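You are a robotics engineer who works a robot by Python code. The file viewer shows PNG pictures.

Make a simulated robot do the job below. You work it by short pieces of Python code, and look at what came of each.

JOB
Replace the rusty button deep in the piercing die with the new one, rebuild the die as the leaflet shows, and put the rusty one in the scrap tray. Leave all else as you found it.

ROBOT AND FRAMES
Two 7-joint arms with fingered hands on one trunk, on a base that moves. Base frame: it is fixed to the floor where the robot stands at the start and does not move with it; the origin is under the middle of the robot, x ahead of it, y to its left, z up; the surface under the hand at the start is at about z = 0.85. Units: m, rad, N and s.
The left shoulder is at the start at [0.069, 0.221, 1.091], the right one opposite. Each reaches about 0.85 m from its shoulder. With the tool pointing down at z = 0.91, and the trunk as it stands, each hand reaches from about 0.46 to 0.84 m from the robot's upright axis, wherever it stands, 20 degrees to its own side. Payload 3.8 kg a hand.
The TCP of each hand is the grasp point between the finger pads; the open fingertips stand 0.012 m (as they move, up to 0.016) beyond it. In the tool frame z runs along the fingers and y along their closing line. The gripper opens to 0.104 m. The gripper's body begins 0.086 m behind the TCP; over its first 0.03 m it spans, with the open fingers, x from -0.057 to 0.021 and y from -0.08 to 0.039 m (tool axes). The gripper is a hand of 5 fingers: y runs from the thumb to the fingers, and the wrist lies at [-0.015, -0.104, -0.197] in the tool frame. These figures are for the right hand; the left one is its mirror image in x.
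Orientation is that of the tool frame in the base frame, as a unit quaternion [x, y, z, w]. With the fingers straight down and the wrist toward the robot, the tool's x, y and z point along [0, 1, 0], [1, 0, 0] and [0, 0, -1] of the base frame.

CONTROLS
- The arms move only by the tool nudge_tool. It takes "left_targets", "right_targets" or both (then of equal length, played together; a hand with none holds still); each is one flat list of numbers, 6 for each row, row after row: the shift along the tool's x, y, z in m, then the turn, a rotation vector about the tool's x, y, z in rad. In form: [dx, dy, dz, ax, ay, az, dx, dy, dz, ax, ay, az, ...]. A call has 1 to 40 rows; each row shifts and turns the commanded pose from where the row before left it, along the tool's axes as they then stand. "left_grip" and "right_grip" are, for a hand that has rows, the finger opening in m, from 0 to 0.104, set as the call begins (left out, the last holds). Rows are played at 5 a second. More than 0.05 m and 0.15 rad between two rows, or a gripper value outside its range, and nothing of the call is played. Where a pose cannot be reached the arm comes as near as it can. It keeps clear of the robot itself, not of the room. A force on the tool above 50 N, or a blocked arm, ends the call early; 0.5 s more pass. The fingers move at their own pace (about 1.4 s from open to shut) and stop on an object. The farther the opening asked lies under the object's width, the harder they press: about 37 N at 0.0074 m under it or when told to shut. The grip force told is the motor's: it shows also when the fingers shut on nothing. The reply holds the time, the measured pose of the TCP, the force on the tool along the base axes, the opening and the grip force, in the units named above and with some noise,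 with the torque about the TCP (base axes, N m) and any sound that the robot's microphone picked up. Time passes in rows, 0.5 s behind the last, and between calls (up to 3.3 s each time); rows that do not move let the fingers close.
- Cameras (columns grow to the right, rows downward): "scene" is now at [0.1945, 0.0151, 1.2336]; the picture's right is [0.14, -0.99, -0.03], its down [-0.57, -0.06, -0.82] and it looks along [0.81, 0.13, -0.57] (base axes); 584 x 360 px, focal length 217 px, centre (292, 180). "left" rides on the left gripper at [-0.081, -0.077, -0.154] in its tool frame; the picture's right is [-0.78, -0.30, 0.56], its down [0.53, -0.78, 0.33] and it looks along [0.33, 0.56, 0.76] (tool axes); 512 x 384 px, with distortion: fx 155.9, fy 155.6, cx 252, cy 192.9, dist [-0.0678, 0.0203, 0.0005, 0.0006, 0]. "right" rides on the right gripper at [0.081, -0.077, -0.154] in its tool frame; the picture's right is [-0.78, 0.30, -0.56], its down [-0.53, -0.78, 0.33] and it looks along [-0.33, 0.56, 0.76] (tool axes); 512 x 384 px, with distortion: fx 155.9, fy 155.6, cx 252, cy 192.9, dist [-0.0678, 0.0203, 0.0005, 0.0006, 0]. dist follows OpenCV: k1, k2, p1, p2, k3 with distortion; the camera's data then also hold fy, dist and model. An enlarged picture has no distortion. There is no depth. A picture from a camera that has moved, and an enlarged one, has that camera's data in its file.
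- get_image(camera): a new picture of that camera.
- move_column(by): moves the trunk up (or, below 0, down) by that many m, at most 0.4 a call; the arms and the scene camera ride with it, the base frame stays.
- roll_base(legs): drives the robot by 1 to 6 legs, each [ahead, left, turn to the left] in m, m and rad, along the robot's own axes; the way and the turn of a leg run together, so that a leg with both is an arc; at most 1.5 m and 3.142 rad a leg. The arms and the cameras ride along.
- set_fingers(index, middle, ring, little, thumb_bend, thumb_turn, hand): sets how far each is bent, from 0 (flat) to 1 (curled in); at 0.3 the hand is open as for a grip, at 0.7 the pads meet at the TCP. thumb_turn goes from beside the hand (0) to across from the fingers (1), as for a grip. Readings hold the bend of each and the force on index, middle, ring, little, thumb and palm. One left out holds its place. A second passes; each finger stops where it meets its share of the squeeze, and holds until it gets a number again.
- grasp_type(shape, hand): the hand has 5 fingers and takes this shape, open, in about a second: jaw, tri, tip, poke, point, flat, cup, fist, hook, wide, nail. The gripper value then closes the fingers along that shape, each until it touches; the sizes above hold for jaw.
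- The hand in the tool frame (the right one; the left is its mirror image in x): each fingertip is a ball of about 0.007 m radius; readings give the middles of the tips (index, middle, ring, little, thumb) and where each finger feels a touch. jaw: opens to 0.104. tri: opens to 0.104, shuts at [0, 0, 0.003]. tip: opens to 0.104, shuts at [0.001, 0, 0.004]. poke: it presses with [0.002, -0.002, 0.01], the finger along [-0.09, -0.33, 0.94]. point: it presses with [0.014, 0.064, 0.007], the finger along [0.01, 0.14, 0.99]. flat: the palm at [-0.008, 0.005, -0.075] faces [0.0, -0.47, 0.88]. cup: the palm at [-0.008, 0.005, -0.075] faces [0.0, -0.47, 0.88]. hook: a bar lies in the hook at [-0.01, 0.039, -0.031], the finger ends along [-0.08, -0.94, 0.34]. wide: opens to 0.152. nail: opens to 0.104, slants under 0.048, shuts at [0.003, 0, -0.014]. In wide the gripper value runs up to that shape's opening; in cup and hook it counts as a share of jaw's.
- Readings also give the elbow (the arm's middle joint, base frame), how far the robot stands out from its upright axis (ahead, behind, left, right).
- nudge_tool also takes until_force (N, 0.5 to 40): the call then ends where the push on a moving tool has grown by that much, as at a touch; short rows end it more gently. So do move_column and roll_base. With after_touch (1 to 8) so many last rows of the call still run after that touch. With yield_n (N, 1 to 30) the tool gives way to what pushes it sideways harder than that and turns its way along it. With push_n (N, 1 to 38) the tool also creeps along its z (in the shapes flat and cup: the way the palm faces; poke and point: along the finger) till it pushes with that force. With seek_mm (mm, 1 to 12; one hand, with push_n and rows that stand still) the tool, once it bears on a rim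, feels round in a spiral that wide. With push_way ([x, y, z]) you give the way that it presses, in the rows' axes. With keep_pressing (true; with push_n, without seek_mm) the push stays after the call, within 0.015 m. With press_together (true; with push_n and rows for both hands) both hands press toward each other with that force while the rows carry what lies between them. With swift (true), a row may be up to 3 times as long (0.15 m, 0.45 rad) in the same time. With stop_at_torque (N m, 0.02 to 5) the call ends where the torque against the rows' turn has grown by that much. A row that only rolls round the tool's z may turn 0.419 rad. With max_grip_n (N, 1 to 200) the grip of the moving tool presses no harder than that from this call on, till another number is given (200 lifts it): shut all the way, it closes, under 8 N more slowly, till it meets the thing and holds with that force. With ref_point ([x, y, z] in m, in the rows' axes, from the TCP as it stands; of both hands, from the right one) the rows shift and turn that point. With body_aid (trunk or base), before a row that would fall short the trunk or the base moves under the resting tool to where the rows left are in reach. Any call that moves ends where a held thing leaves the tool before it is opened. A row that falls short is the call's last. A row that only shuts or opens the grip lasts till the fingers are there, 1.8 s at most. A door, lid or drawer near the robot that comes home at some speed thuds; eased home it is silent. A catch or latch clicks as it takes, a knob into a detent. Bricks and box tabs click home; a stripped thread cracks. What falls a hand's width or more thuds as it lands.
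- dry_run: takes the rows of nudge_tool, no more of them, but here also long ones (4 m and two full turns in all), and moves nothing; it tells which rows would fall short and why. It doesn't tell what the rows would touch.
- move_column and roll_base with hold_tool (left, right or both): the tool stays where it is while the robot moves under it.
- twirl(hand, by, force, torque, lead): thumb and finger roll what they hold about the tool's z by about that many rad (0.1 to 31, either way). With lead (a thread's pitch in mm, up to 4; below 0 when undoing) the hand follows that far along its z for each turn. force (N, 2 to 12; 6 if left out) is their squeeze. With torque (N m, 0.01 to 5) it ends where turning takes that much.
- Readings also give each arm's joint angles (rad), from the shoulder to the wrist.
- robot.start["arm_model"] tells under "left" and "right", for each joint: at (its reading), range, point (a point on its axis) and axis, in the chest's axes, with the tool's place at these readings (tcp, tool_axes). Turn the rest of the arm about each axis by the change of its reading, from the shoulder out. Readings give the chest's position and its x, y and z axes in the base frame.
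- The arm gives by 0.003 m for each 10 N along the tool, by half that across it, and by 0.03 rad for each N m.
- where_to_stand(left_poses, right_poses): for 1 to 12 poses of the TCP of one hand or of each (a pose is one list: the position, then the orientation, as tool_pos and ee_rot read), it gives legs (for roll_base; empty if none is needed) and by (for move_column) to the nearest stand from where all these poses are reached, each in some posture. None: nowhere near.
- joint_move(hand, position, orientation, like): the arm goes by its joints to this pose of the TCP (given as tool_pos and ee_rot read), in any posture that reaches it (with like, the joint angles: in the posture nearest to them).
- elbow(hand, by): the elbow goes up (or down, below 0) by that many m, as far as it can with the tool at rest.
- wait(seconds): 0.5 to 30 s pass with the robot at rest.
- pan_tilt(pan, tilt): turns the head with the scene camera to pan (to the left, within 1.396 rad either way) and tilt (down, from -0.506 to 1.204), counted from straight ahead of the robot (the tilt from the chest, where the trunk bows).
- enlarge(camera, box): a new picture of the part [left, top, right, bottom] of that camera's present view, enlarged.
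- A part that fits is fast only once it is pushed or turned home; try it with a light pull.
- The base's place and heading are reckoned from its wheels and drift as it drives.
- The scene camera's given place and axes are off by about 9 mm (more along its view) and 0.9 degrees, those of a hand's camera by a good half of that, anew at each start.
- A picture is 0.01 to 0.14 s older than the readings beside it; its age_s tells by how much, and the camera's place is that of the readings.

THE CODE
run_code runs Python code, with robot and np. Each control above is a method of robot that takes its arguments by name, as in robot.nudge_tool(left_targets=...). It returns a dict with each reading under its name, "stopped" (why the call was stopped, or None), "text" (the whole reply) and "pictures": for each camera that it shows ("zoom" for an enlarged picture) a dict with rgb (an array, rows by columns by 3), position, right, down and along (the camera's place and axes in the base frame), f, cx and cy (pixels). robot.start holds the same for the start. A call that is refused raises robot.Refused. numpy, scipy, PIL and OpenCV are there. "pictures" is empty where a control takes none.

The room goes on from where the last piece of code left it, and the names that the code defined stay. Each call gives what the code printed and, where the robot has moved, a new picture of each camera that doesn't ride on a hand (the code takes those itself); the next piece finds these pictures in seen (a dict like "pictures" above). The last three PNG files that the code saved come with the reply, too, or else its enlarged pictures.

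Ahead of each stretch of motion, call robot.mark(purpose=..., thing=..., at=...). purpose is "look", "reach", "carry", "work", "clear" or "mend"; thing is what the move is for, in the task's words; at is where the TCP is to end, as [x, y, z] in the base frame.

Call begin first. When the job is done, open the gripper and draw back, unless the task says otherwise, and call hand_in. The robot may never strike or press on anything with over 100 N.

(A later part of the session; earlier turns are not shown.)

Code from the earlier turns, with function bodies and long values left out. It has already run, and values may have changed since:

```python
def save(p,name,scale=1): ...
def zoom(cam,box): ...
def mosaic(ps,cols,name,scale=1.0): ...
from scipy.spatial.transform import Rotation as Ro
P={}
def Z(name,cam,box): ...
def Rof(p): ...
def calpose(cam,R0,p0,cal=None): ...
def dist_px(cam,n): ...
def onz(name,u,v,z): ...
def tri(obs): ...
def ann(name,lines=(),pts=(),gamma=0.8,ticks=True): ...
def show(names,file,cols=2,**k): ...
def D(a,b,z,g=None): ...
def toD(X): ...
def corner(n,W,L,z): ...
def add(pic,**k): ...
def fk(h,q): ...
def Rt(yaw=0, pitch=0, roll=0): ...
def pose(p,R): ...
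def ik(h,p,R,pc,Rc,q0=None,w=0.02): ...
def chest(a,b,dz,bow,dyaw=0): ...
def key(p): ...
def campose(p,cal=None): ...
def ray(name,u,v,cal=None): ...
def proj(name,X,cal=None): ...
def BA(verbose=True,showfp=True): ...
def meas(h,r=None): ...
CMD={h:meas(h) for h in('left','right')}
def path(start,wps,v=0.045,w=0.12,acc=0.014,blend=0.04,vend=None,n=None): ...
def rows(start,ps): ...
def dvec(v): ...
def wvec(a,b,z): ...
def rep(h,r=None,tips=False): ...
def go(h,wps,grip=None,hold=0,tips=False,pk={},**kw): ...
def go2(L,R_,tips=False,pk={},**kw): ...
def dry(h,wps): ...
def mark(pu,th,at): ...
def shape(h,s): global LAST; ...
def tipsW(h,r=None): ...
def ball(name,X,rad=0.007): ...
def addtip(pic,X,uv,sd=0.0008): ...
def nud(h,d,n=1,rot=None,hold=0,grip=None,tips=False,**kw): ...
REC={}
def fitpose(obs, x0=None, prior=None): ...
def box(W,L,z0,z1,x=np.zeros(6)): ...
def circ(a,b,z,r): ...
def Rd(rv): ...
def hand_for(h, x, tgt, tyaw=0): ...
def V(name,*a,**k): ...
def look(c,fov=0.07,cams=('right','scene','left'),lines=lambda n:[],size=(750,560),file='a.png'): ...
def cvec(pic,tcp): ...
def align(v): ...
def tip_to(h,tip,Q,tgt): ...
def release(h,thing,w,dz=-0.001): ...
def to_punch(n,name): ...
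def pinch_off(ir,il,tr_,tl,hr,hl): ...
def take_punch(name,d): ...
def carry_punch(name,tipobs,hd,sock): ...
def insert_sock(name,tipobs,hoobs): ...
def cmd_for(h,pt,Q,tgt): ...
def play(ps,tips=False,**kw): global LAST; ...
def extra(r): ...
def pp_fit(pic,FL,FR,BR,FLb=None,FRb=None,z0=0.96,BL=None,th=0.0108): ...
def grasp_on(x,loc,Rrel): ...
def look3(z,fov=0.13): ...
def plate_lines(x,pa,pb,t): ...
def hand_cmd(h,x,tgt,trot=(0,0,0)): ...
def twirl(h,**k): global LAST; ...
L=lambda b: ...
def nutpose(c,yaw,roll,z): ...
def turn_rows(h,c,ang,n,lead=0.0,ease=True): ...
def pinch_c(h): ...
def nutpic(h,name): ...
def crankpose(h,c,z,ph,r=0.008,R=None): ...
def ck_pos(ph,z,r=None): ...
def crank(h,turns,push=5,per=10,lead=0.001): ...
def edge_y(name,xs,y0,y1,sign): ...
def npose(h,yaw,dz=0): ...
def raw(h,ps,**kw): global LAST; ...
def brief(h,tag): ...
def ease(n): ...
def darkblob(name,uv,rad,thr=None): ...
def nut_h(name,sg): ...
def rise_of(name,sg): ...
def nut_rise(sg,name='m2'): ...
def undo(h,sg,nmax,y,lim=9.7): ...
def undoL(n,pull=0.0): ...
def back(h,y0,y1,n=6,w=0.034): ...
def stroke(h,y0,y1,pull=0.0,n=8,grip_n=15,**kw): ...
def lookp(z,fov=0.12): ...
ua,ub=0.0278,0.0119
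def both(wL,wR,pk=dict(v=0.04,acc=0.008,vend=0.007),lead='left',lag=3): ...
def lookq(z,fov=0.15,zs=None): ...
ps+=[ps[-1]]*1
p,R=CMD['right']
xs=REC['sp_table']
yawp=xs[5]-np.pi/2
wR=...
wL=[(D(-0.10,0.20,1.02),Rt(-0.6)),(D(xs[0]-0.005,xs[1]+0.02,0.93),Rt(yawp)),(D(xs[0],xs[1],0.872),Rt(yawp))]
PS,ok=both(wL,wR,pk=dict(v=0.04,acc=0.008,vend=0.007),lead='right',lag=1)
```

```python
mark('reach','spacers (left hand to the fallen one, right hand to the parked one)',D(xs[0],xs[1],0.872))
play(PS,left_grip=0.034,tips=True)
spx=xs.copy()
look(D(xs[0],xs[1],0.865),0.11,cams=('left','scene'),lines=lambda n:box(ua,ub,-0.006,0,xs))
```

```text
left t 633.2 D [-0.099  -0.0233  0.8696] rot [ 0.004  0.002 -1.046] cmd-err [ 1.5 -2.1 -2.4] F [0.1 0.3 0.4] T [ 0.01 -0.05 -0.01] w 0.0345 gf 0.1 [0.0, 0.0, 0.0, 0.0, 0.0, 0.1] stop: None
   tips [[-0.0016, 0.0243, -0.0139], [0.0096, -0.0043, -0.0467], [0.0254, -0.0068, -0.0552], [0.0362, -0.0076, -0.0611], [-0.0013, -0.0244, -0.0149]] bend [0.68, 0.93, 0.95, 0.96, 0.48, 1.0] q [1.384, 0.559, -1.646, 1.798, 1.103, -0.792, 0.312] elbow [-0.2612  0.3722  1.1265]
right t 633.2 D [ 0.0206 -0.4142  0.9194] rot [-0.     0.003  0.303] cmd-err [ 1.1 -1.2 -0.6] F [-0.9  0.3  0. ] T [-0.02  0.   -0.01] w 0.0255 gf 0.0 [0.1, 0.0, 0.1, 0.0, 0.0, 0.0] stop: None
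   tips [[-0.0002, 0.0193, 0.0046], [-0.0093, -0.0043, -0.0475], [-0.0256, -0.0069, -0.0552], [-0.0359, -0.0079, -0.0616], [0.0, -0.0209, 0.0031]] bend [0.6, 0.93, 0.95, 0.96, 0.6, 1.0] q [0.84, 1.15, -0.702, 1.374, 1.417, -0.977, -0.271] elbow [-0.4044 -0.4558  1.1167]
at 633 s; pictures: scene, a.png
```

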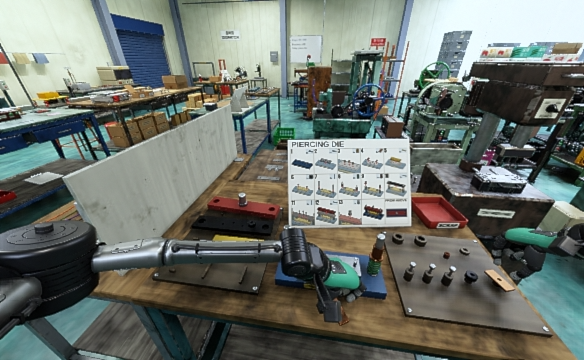

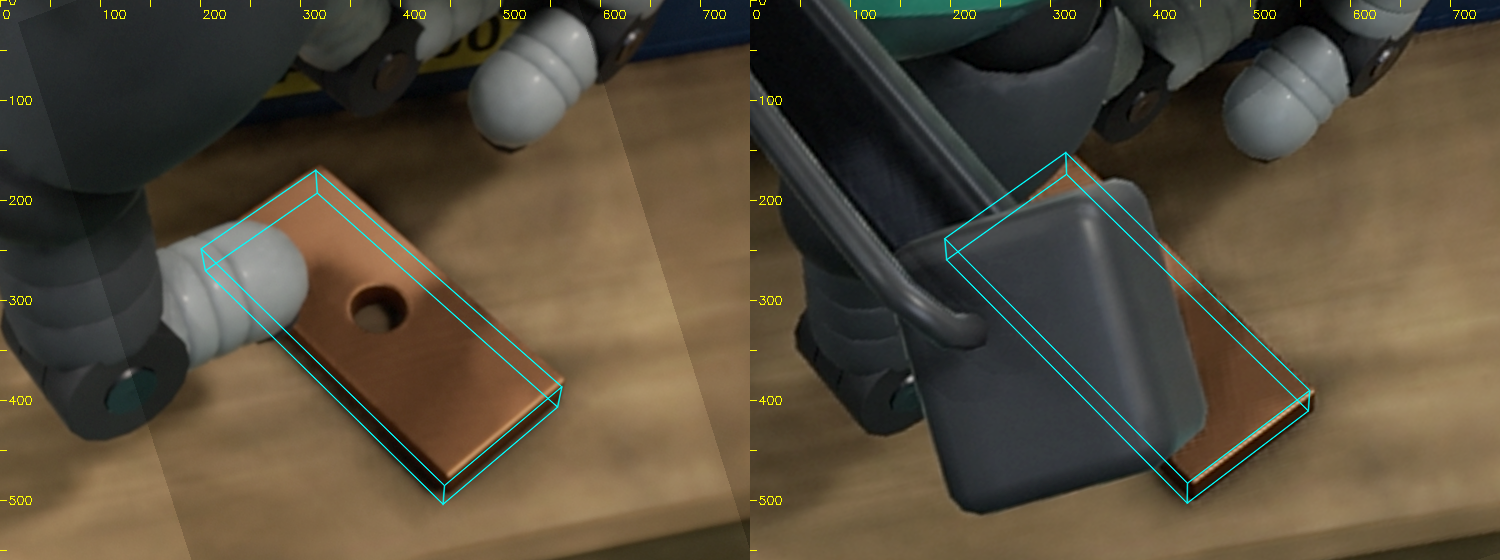

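```python
mark('mend','fallen spacer: nail pinch across its width',D(-0.0992,-0.0205,0.843))
Rp=Rt(yawp)
go('left',[(D(-0.0992,-0.0203,0.858),Rp),(D(-0.0992,-0.0203,0.849),Rp)],pk=dict(v=0.008,acc=0.004,vend=0.003,blend=0.004))
look(D(xs[0],xs[1],0.856),0.09,cams=('left','scene'),lines=lambda n:[])
p,R=meas('left'); T=tipsW('left'); print(toD(T[0]),toD(T[4]),toD((T[0]+T[4])/2))
```

```text
left t 634.6 D [-0.0989 -0.0216  0.8479] rot [ 0.004  0.002 -1.046] cmd-err [ 0.3 -1.3 -1.1] F [-1.   0.9  0.5] T [-0.01 -0.01 -0.01] w 0.0345 gf 0.0 [0.1, 0.1, 0.0, 0.0, 0.0, 0.1] stop: None
[-0.0881 -0.0435  0.8617] [-0.1122 -0.0012  0.8629] [-0.1002 -0.0223  0.8623]
at 635 s; pictures: scene, a.png
```

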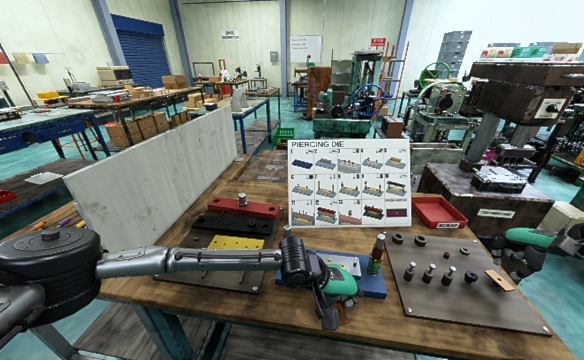

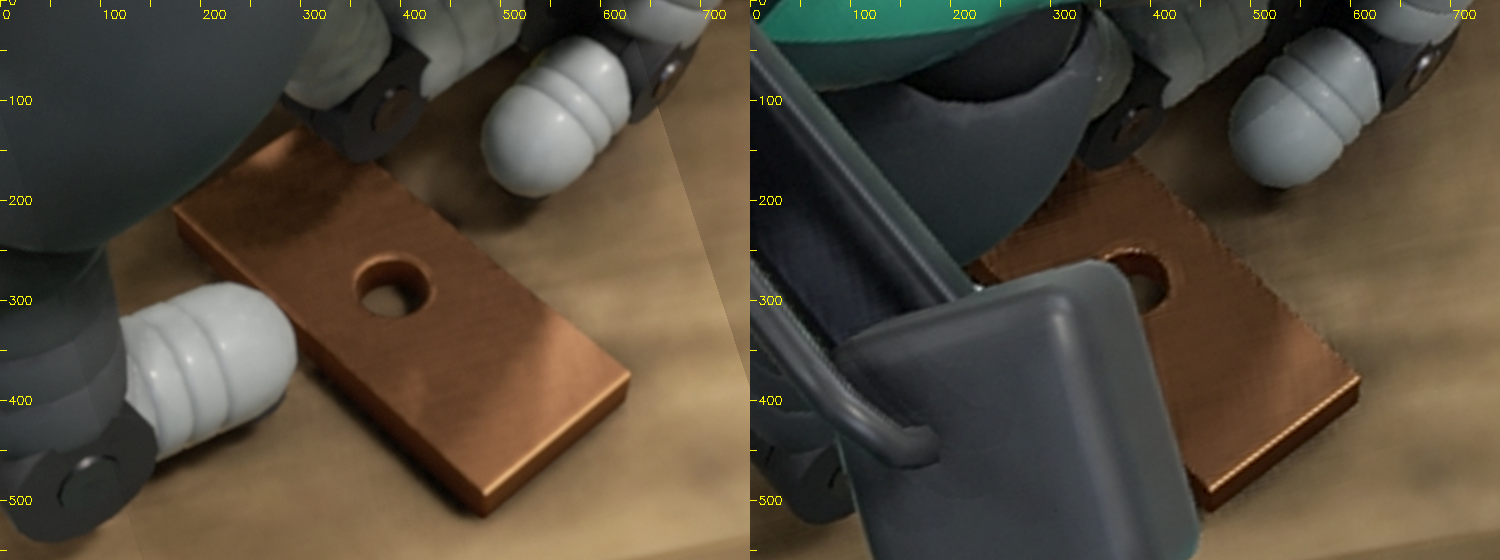

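```python
nud('left',(0,0.0005,-0.004),2,hold=5,push_n=3,tips=True)
```

```text
left t 636.3 D [-0.0991 -0.021   0.8466] rot [ 0.003 -0.002 -1.046] cmd-err [ 0.  -0.8  2. ] F [-1.6 -0.8  2.8] T [ 0.02 -0.21 -0.03] w 0.0344 gf 0.1 [0.1, 0.0, 3.5, 0.1, 0.0, 0.0] stop: None
   tips [[-0.0016, 0.0243, -0.0139], [0.0096, -0.0043, -0.0467], [0.0254, -0.0067, -0.0557], [0.0362, -0.0076, -0.0611], [-0.0013, -0.0244, -0.0149]] bend [0.68, 0.93, 0.95, 0.96, 0.48, 1.0] q [1.34, 0.555, -1.66, 1.77, 1.059, -0.752, 0.305] elbow [-0.2681  0.3743  1.1164]
   > left_mean force: [-1.47, -0.03, 3.92]
   > left_touch: [-, -, [0.0347, 0.0267, -0.029], -, -]
   > right_mean force: [-0.14, -0.22, -0.03]
at 636 s; pictures: scene
```

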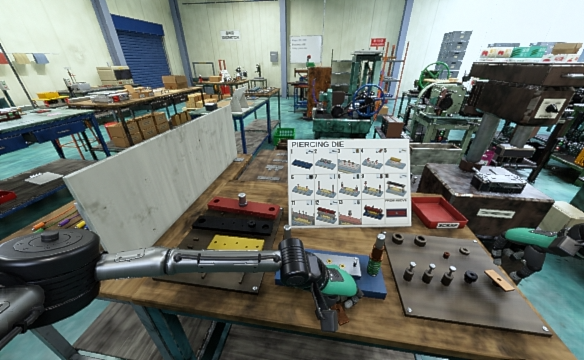

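```python
p,R=meas('left'); CMD['left']=(p,R)
Q=Rd((0.03,-0.052,0))
ps=[(p+wvec(-0.001,0.0003,0.001),Rd((0.015,-0.026,0))@R),(p+wvec(-0.0022,0.0008,0.0005),Q@R),(p+wvec(-0.0022,0.0008,-0.001),Q@R)]; ps+=[ps[-1]]*5
play({'left':ps},push_n=3,tips=True)
T=tipsW('left'); print(toD(T[0]),toD(T[4]),toD((T[0]+T[4])/2))
look(D(xs[0],xs[1],0.856),0.09,cams=('left','scene'),lines=lambda n:[])
```

```text
left t 638.4 D [-0.1001 -0.022   0.8431] rot [ 0.051 -0.037 -1.051] cmd-err [ 1.1 -1.8 -2.5] F [0.4 1.  4. ] T [-0.1  -0.02  0.  ] w 0.0332 gf 0.1 [3.9, 0.0, 0.0, 0.0, 0.0, 0.1] stop: None
   tips [[-0.0018, 0.0222, -0.0145], [0.0096, -0.0043, -0.0467], [0.0249, -0.0064, -0.0548], [0.0362, -0.0076, -0.0611], [-0.0016, -0.0244, -0.0147]] bend [0.69, 0.93, 0.95, 0.96, 0.49, 1.0] q [1.333, 0.555, -1.667, 1.799, 0.956, -0.768, 0.36] elbow [-0.2661  0.3714  1.1131]
   > left_mean force: [0.09, 0.46, 3.46]
   > left_touch: [[-0.0054, 0.0193, -0.0062], -, -, -, -]
   > right_mean force: [-0.12, 0.08, -0.16]
[-0.0915 -0.0425  0.8576] [-0.1144 -0.0019  0.8575] [-0.1029 -0.0222  0.8576]
at 638 s; pictures: scene, a.png
```

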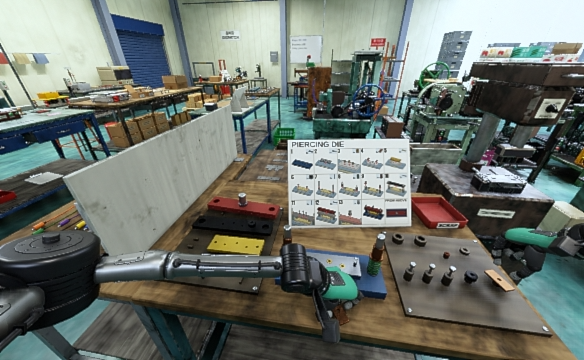

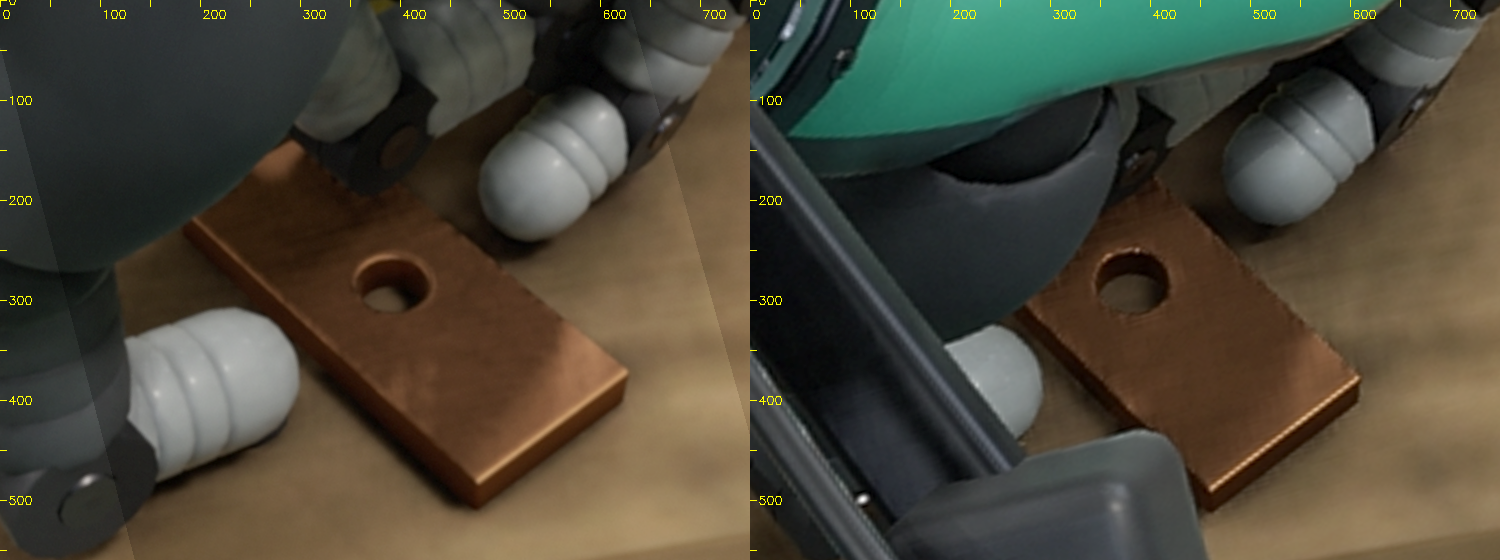

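```python
p,R=meas('left'); CMD['left']=(p,R)
play({'left':[(p,R)]*6},left_grip=0.0,max_grip_n=5,push_n=3,tips=True)
T=tipsW('left'); print(toD(T[0]),toD(T[4]),toD((T[0]+T[4])/2))
look(D(xs[0],xs[1],0.856),0.09,cams=('left','scene'),lines=lambda n:[])
```

```text
left t 640.5 D [-0.1012 -0.0203  0.8427] rot [ 0.052 -0.036 -1.051] cmd-err [-1.   1.7 -0.4] F [-0.3  0.1  3.7] T [ 0.02 -0.03  0.04] w 0.0203 gf 4.8 [6.0, 0.1, 0.0, 0.1, 6.2, 0.0] stop: None
   tips [[-0.0027, 0.017, -0.0145], [0.0101, -0.0032, -0.0563], [0.0247, -0.0055, -0.064], [0.0369, -0.006, -0.0693], [-0.0027, -0.0183, -0.0145]] bend [0.72, 0.99, 1.0, 1.0, 0.5, 1.0] q [1.332, 0.557, -1.667, 1.801, 0.958, -0.77, 0.358] elbow [-0.2649  0.3744  1.1132]
   > left_mean force: [0.57, 0.41, 2.85]
   > left_touch: [[-0.0021, 0.0113, -0.0102], -, -, -, [-0.001, -0.0118, -0.0105]]
   > right_mean force: [0.11, -0.04, 0.0]
[-0.0959 -0.0368  0.8571] [-0.1134 -0.0061  0.8569] [-0.1046 -0.0215  0.857 ]
at 641 s; pictures: scene, a.png
```

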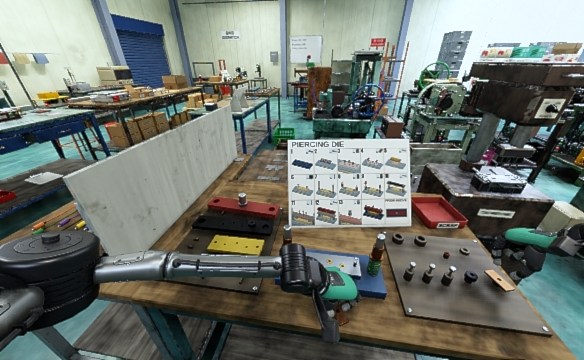

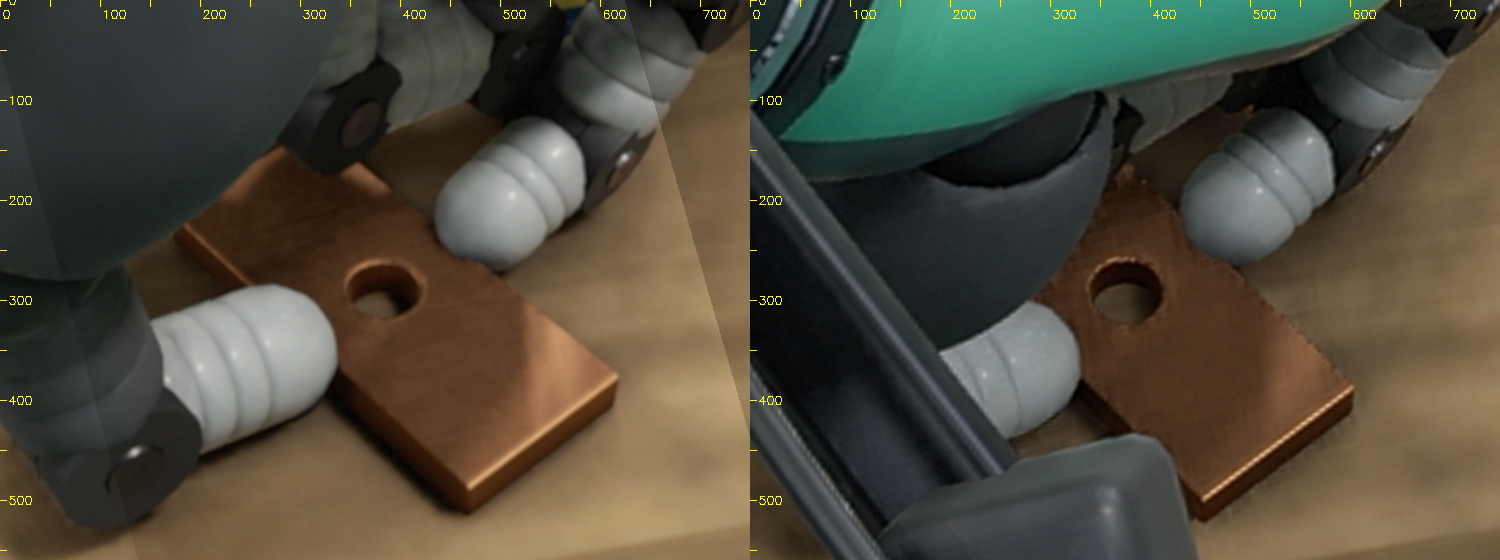

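```python
CMD['left']=meas('left')
mark('carry','fallen spacer to the right stud',D(0,-0.064,0.89))
p,R=CMD['left']
ps=[(p+[0,0,z],R) for z in (0.004,0.011,0.018,0.022,0.022)]
play({'left':ps},tips=True)
T=tipsW('left'); m=toD((T[0]+T[4])/2); print(m)
look(D(m[0],m[1],m[2]),0.09,cams=('left','scene','right'),lines=lambda n:[])
```

```text
left t 641.6 D [-0.101  -0.0196  0.8647] rot [ 0.052 -0.036 -1.051] cmd-err [0.2 0.7 0. ] F [-0.2  0.4 -0.3] T [-0.02  0.    0.01] w 0.0196 gf 5.4 [3.9, 0.0, 0.0, 0.0, 4.0, 0.1] stop: None
   tips [[-0.0027, 0.017, -0.0145], [0.009, -0.0019, -0.0575], [0.0247, -0.0054, -0.0642], [0.0369, -0.006, -0.0693], [-0.0027, -0.0183, -0.0145]] bend [0.72, 1.0, 1.0, 1.0, 0.5, 1.0] q [1.363, 0.571, -1.644, 1.836, 0.993, -0.806, 0.354] elbow [-0.2683  0.3769  1.1219]
   > left_touch: [[-0.0003, 0.012, -0.0093], -, -, -, [0.0003, -0.0122, -0.0074]]
[-0.1044 -0.0208  0.879 ]
at 642 s; pictures: scene, a.png
```

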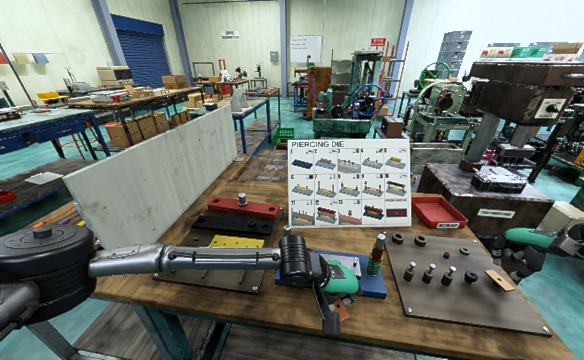

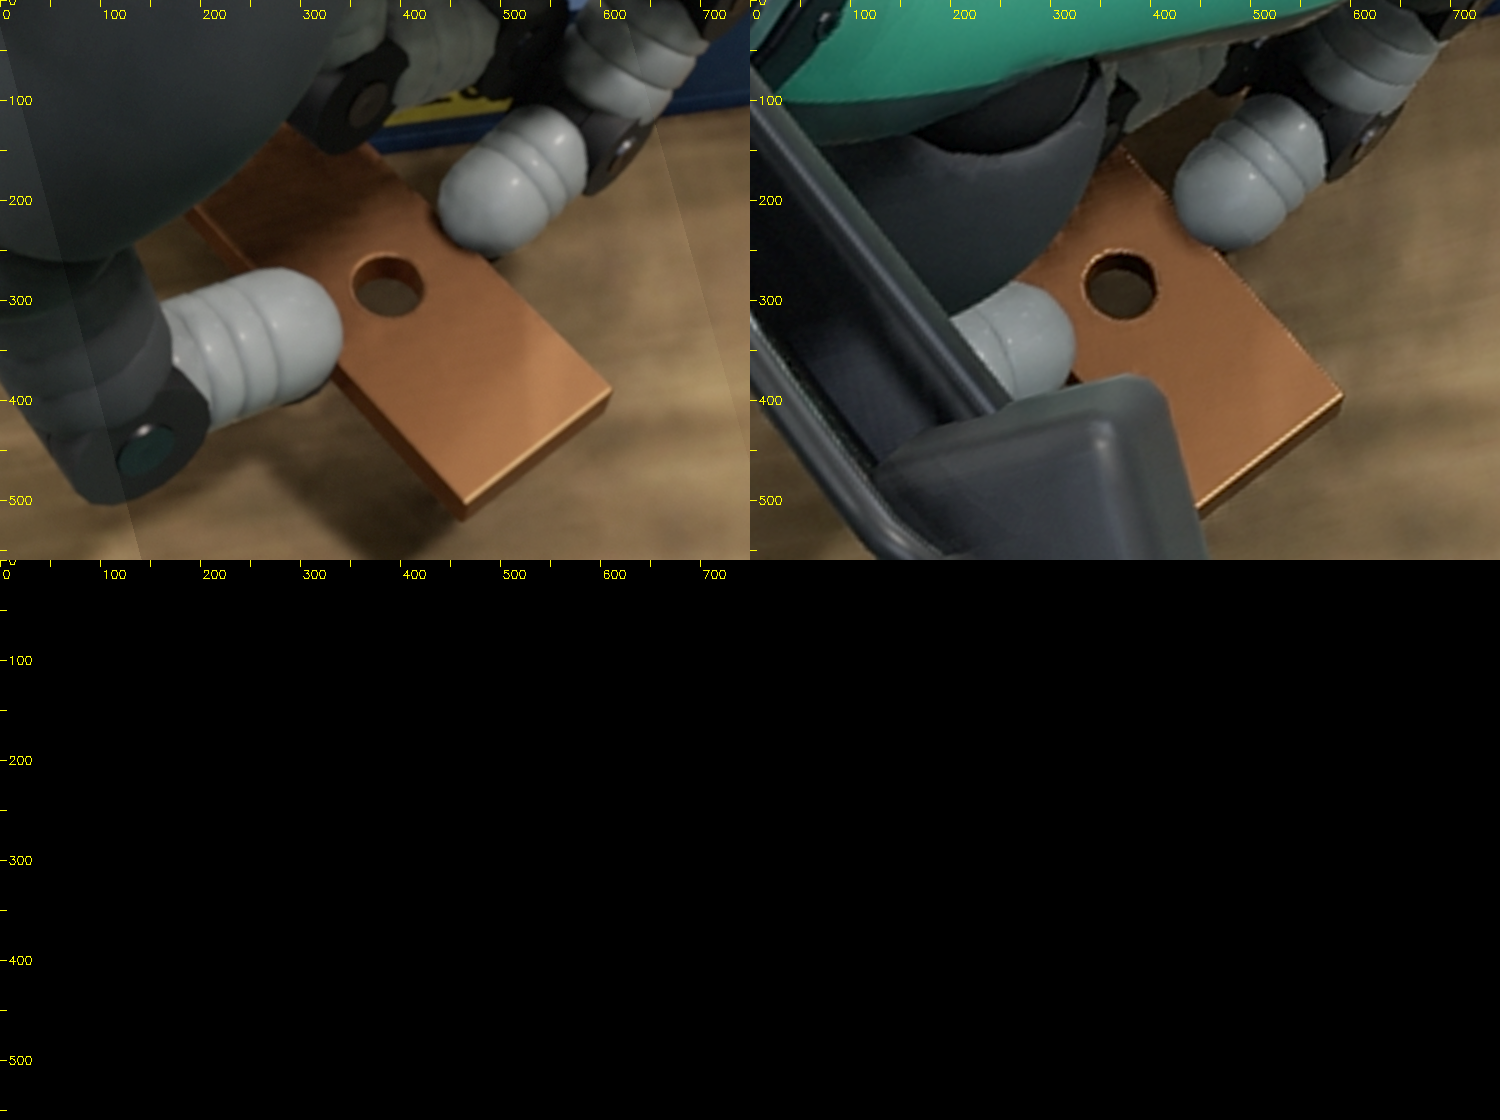

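```python
P['q1']=P['vl']
V('q2','left',D(m[0],m[1],m[2]),0.09,(1500,1120),maxtiles=6)
ann_=ann('q2',gamma=.7); mosaic([ann_],1,'a.png')
```

```text
at 642 s; pictures: a.png
```

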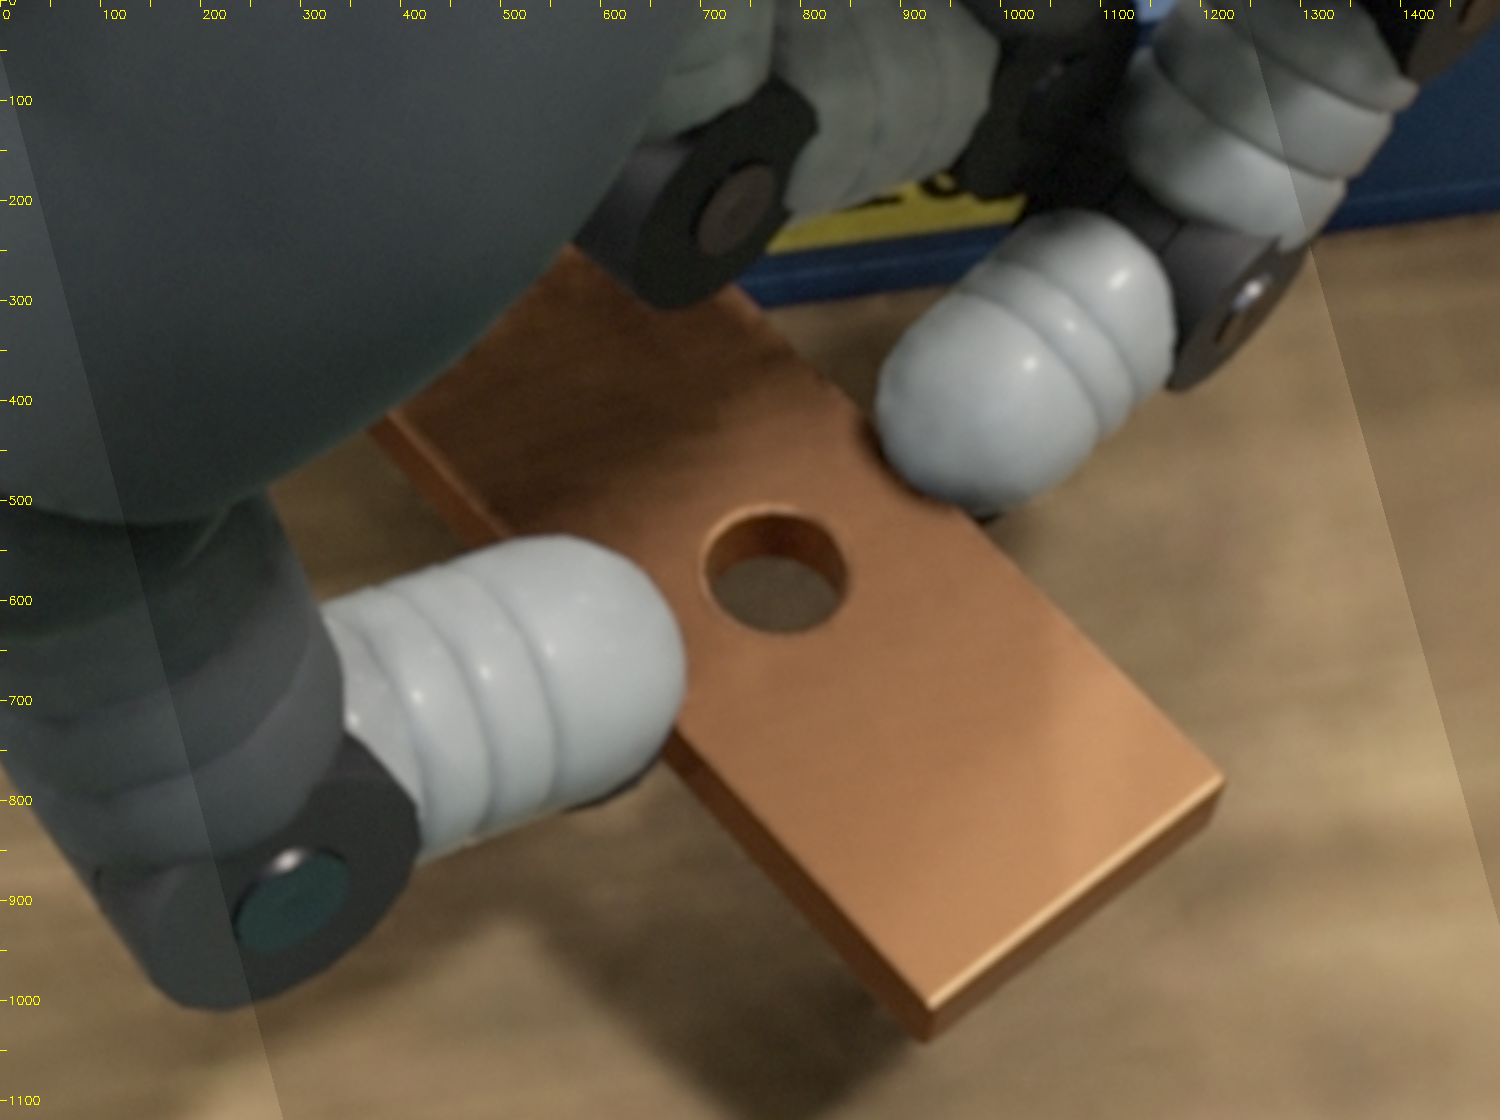

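```python
obs=[('q2',(0,0,0),776,570),('q2',(-ua,ub,0),929,1011),('q2',(-ua,-ub,0),1227,779),('q2',(-ua,ub,-0.006),925,1045),('q2',(-ua,-ub,-0.006),1213,821)]
x1=fitpose(obs,[-0.102,-0.02,0.876,0,0,0.52],prior=[.002,.002,.002,.2,.2,.2])
x2=fitpose(obs+[('vs',(0,0,0),370,286),('vs',(-ua,-ub,0),594,398),('vs',(-ua,-ub,-0.006),590,415)],x1)
show(['q2'],'a.png',cols=1,lines=box(ua,ub,-0.006,0,x1))
for x in (x1,x2):
    Rs=Ro.from_rotvec(x[3:]).as_matrix(); print(Rs[:,2],Rs[:,0])
    p,R=meas('left'); print('hole in tool',R.T@(D(*x[:3])-p),'normal in tool',R.T@wvec(*Rs[:,2]))
```

```text
pose [-0.1012 -0.0232  0.8739 -0.0506 -0.1817  0.5072] res [ 2.5  0.6  1.3 -0.9  0.7 -2.4 -3.1  3.7 -1.5 -1. ]
pose [-0.1043 -0.0217  0.8779  0.0147 -0.1391  0.5273] res [-11.3  -1.6   1.3  -3.2   1.6  -2.6  -7.6   9.4  -4.6   5.7  12.4  -3.1  15.6  -8.1  13.7  -4.6]
[-0.1855  0.0032  0.9826] [0.8584 0.4873 0.1604]
hole in tool [-0.0014  0.003  -0.0093] normal in tool [-0.1004 -0.0904 -0.9908]
[-0.1285 -0.0498  0.9905] [0.855  0.5005 0.1361]
hole in tool [-0.0031  0.0002 -0.0134] normal in tool [-0.0768 -0.0161 -0.9969]
at 642 s; pictures: a.png
```

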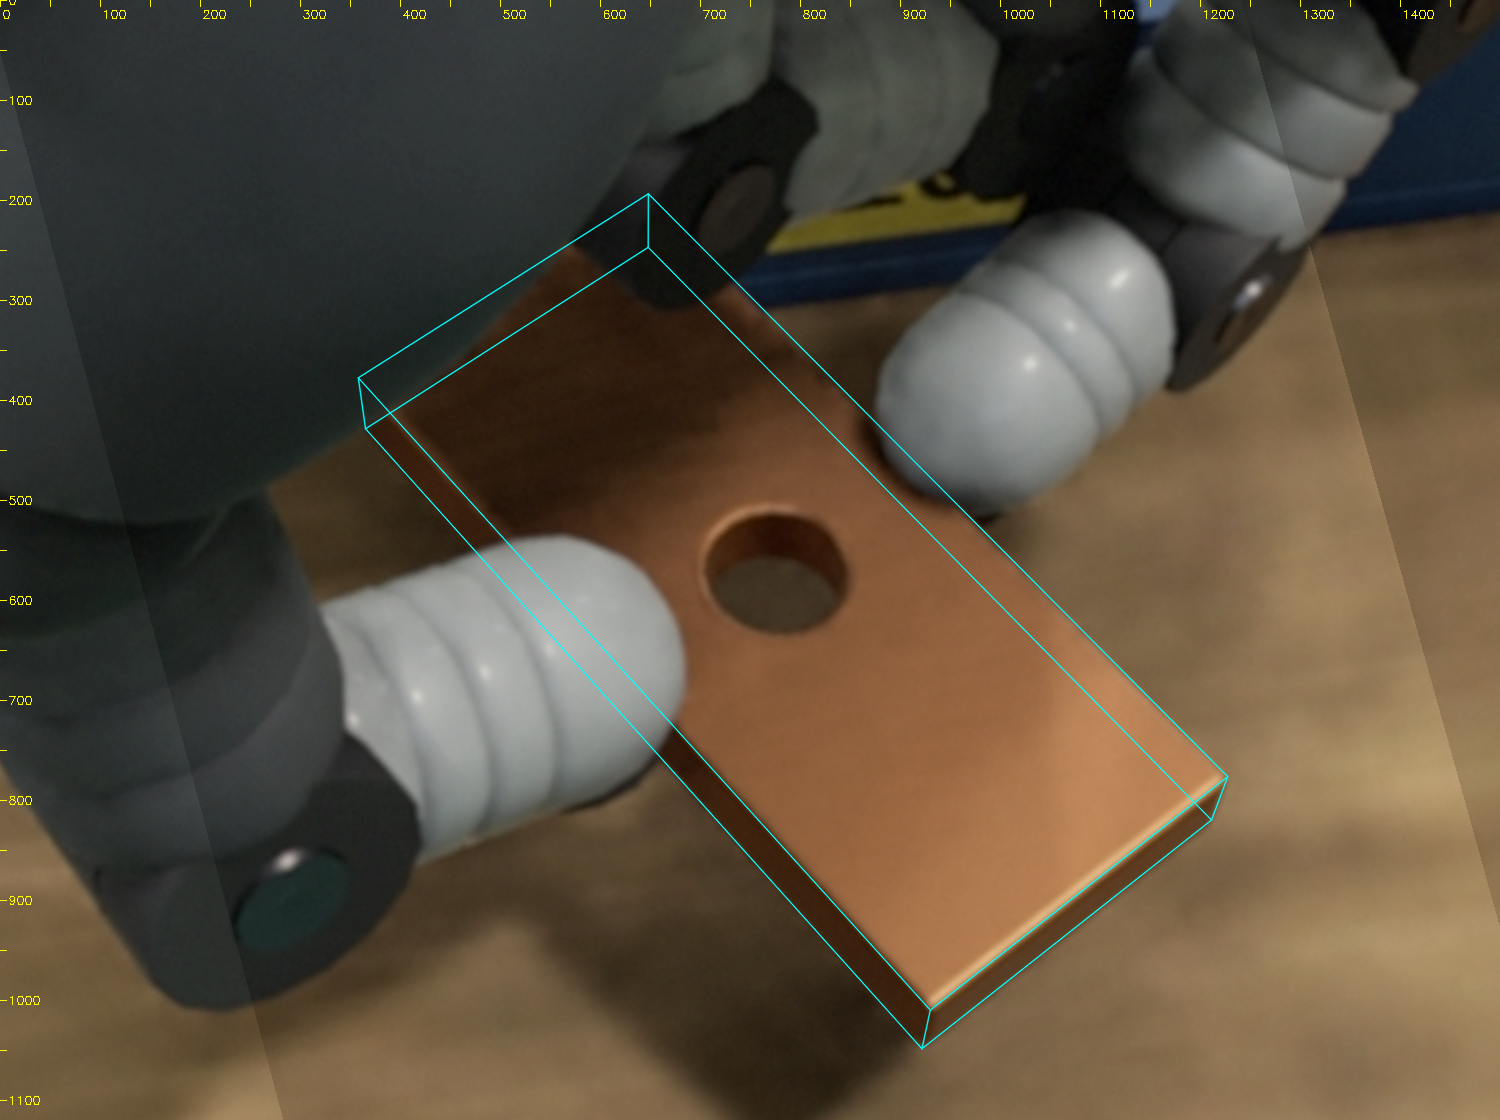

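```python
def pose_to(h,x,tgt,tyaw):
    # hand pose for part now at x (rotvec in die axes) to be level with yaw tyaw at tgt
    p,R=meas(h); Q=Rd((0,0,tyaw))@Rd(x[3:]).T
    return D(*tgt)+Q@(p-D(*x[:3])),Q@R
xa=(x1+x2)/2
pT,RT=pose_to('left',xa,(-0.0005,-0.064,0.931),0.97)
p,R=CMD['left']
mid=Ro.from_rotvec(0.3*Ro.from_matrix(RT@R.T).as_rotvec()).as_matrix()@R
wps=[(D(-0.095,-0.022,0.91),mid),(pT+wvec(-0.02,0.01,0.006),RT),(pT,RT)]
pk=dict(v=0.018,w=0.09,acc=0.004,vend=0.003,blend=0.025)
t=robot.dry_run(left_targets=rows(CMD['left'],path(CMD['left'],wps,**pk)))['text']; print(t.split('\n')[0],toD(pT))
if 'every row is in reach' in t:
    mark('carry','fallen spacer to the right stud',pT)
    go('left',wps,pk=pk,tips=True)
    look(D(0,-0.064,0.922),0.09,cams=('left','scene','right'),lines=lambda n:[circ(0,-0.064,0.918,0.0038)])
```

```text
every row is in reach [-0.0016 -0.0617  0.9196]
left t 645.0 D [-0.002  -0.0626  0.9173] rot [-0.066  0.081 -0.607] cmd-err [-0.4 -0.9 -2.3] F [ 0.7  0.8 -0.5] T [ 0.03 -0.01 -0.01] w 0.0196 gf 5.1 [4.0, 0.0, 0.0, 0.1, 4.0, 0.0] stop: None
   tips [[-0.0027, 0.017, -0.0145], [0.009, -0.0019, -0.0575], [0.0247, -0.0054, -0.0642], [0.0369, -0.006, -0.0693], [-0.0027, -0.0183, -0.0145]] bend [0.72, 1.0, 1.0, 1.0, 0.5, 1.0] q [1.436, 0.284, -1.504, 1.398, 1.11, -0.991, 0.609] elbow [-0.2338  0.2989  1.1371]
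   > left_touch: [[0.0001, 0.012, -0.0087], -, -, -, [0.0004, -0.012, -0.0084]]
at 645 s; pictures: scene, a.png
```

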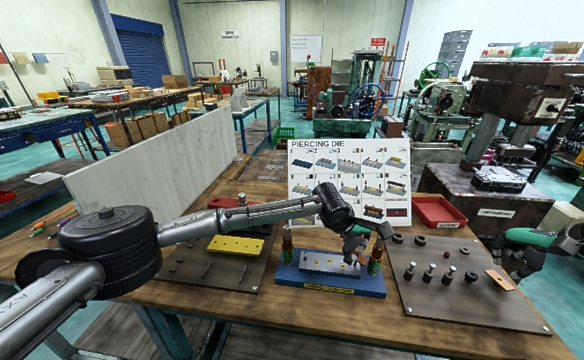

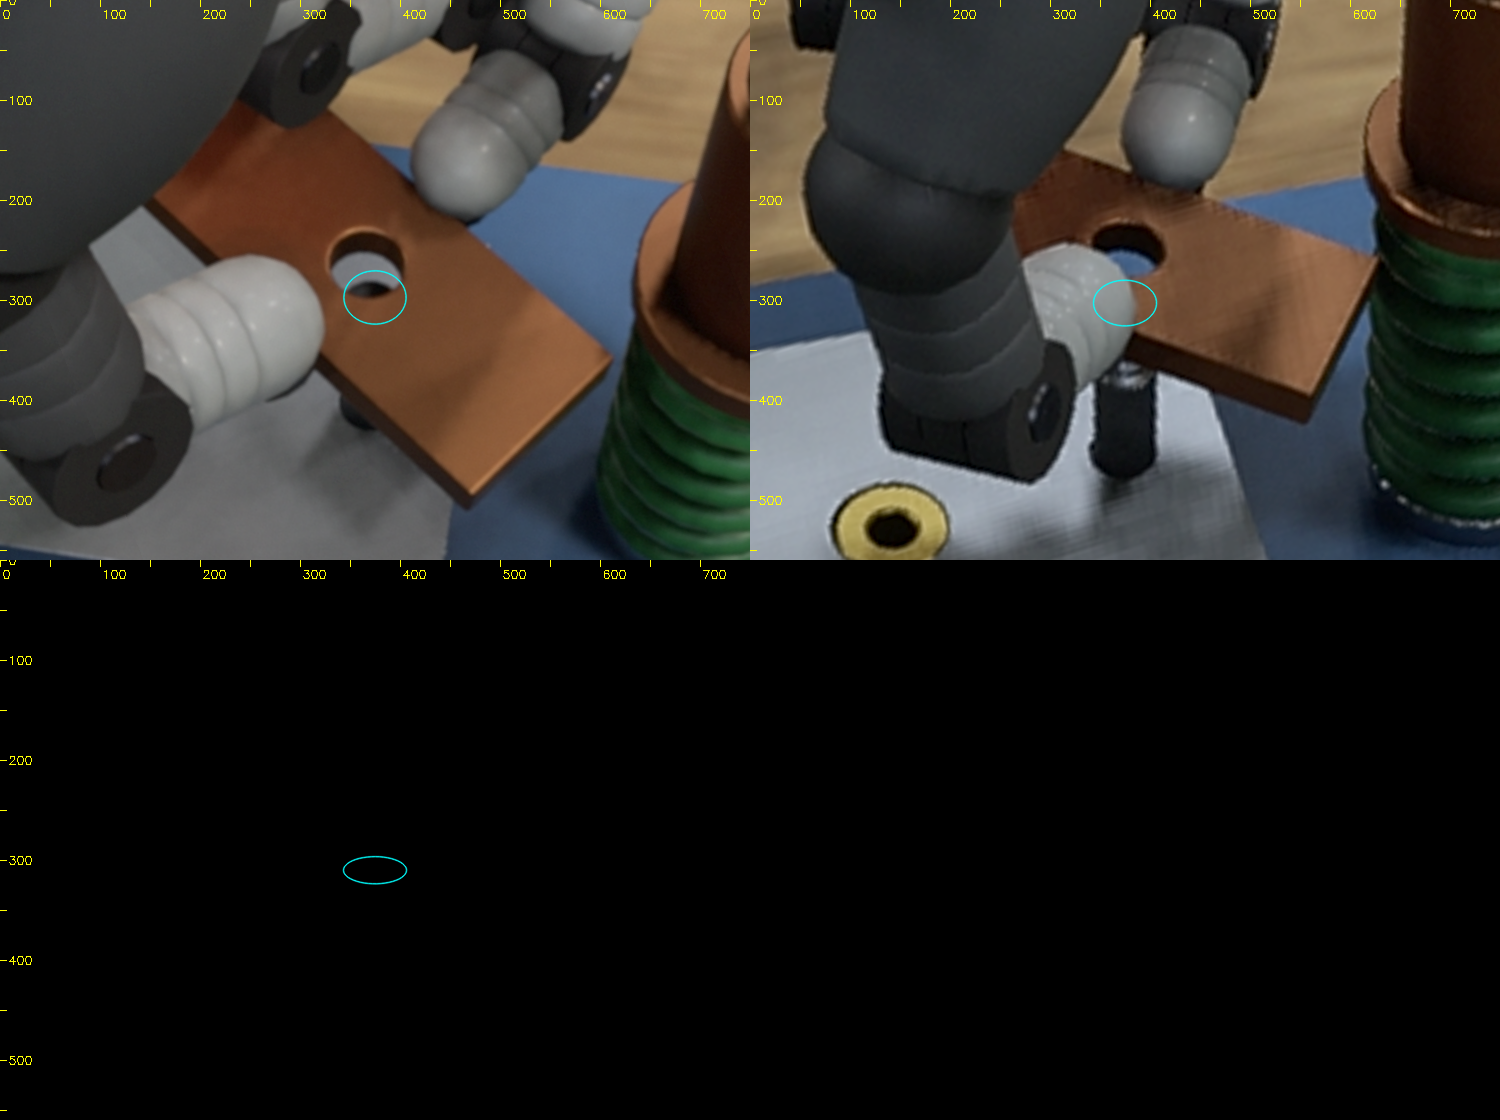

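```python
c=D(0,-0.064,0.915)
V('vl','left',c,0.04,(750,900),maxtiles=4); V('vs','scene',c,0.04,(750,900),maxtiles=4)
L=[circ(0,-0.064,0.918,0.0038),circ(0,-0.064,0.8905,0.0038)]
mosaic([ann('vl',gamma=.55,lines=L),ann('vs',gamma=.55,lines=L)],2,'a.png')
print(toD(campose(P['vl'])[1]),toD(campose(P['vs'])[1]))
```

```text
[-0.1012 -0.0803  1.088 ] [-0.4014  0.0364  1.3532]
at 645 s; pictures: a.png
```

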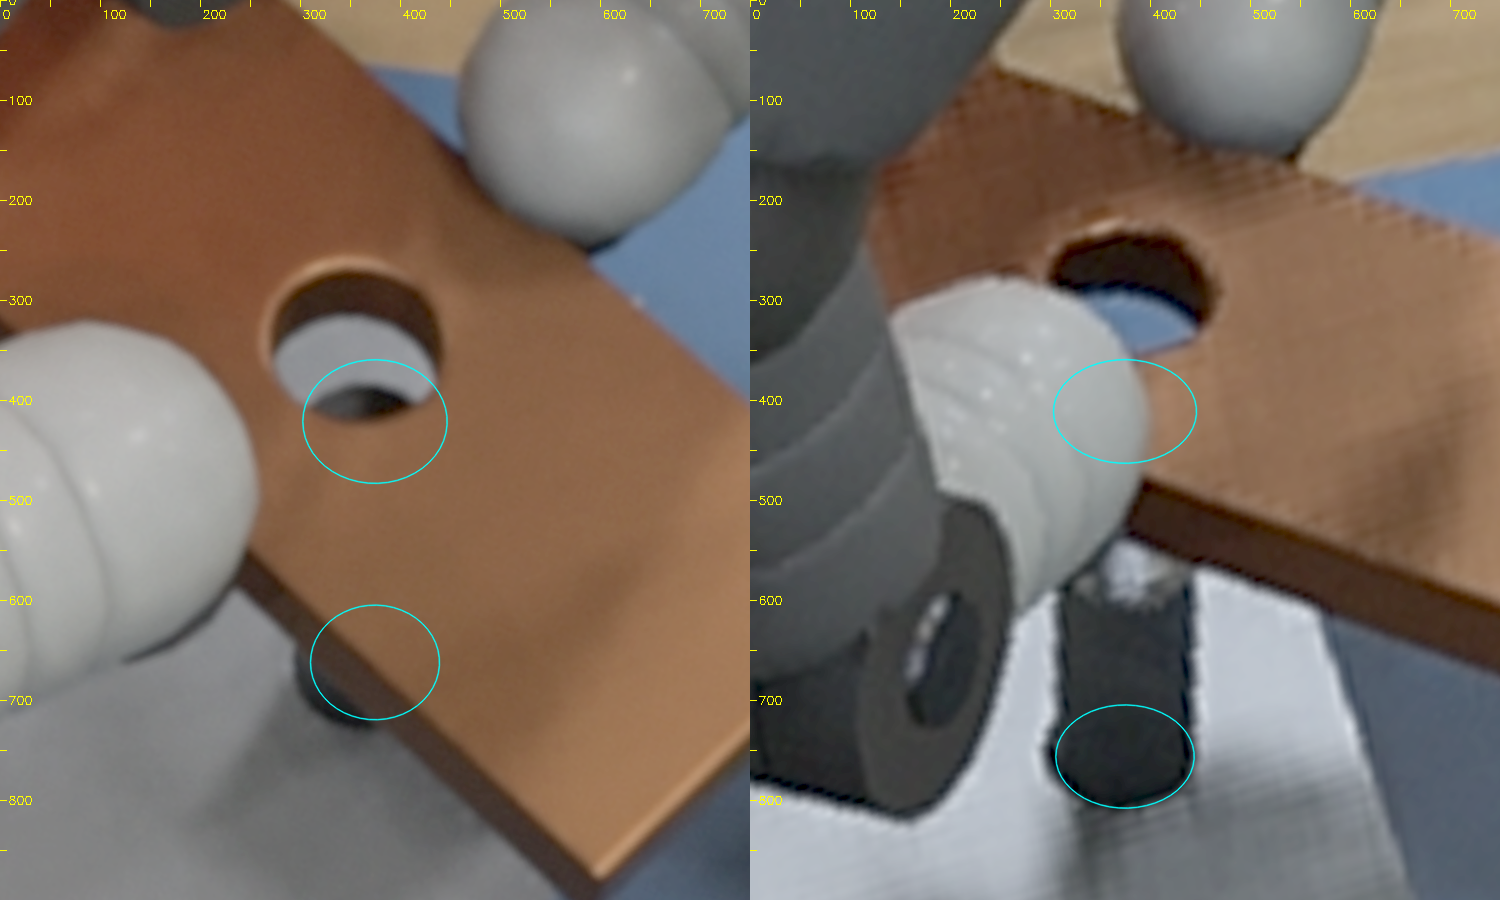

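```python
X,e=tri([('vl',363,342),('vs',382,290)]); print(toD(X),e)
for z in (0.927,0.929,0.931): print(z,toD(onz('vl',363,342,z)),toD(onz('vs',382,290,z)))
print(toD(onz('vs',375,412,0.918)), toD(onz('vs',371,752,0.8905)))
```

```text
[-0.0025 -0.0638  0.9298] [0.0001 0.0001]
0.927 [-0.0009 -0.0635  0.927 ] [ 0.0001 -0.0644  0.927 ]
0.929 [-0.0021 -0.0637  0.929 ] [-0.0017 -0.0639  0.929 ]
0.931 [-0.0034 -0.0639  0.931 ] [-0.0036 -0.0635  0.931 ]
[-0.0001 -0.064   0.918 ] [ 0.0004 -0.0639  0.8905]
at 645 s; pictures: none, as the robot has not moved
```

```python
nud('left',(0.002,-0.0001,-0.0042),2)
V('vl','left',c,0.04,(750,900),maxtiles=4); V('vs','scene',c,0.04,(750,900),maxtiles=4)
mosaic([ann('vl',gamma=.55,lines=L),ann('vs',gamma=.55,lines=L)],2,'a.png')
```

```text
left t 645.6 D [-0.0005 -0.0619  0.9143] rot [-0.065  0.08  -0.605] cmd-err [-0.8  0.2 -0.3] F [ 0.3  0.4 -0.1] T [0.01 0.03 0.04] w 0.0196 gf 4.8 [3.9, 0.0, 0.1, 0.0, 4.0, 0.0] stop: None
   > left_touch: [[0.0004, 0.0121, -0.0088], -, -, -, [0.001, -0.0123, -0.0083]]
at 646 s; pictures: scene, a.png
```

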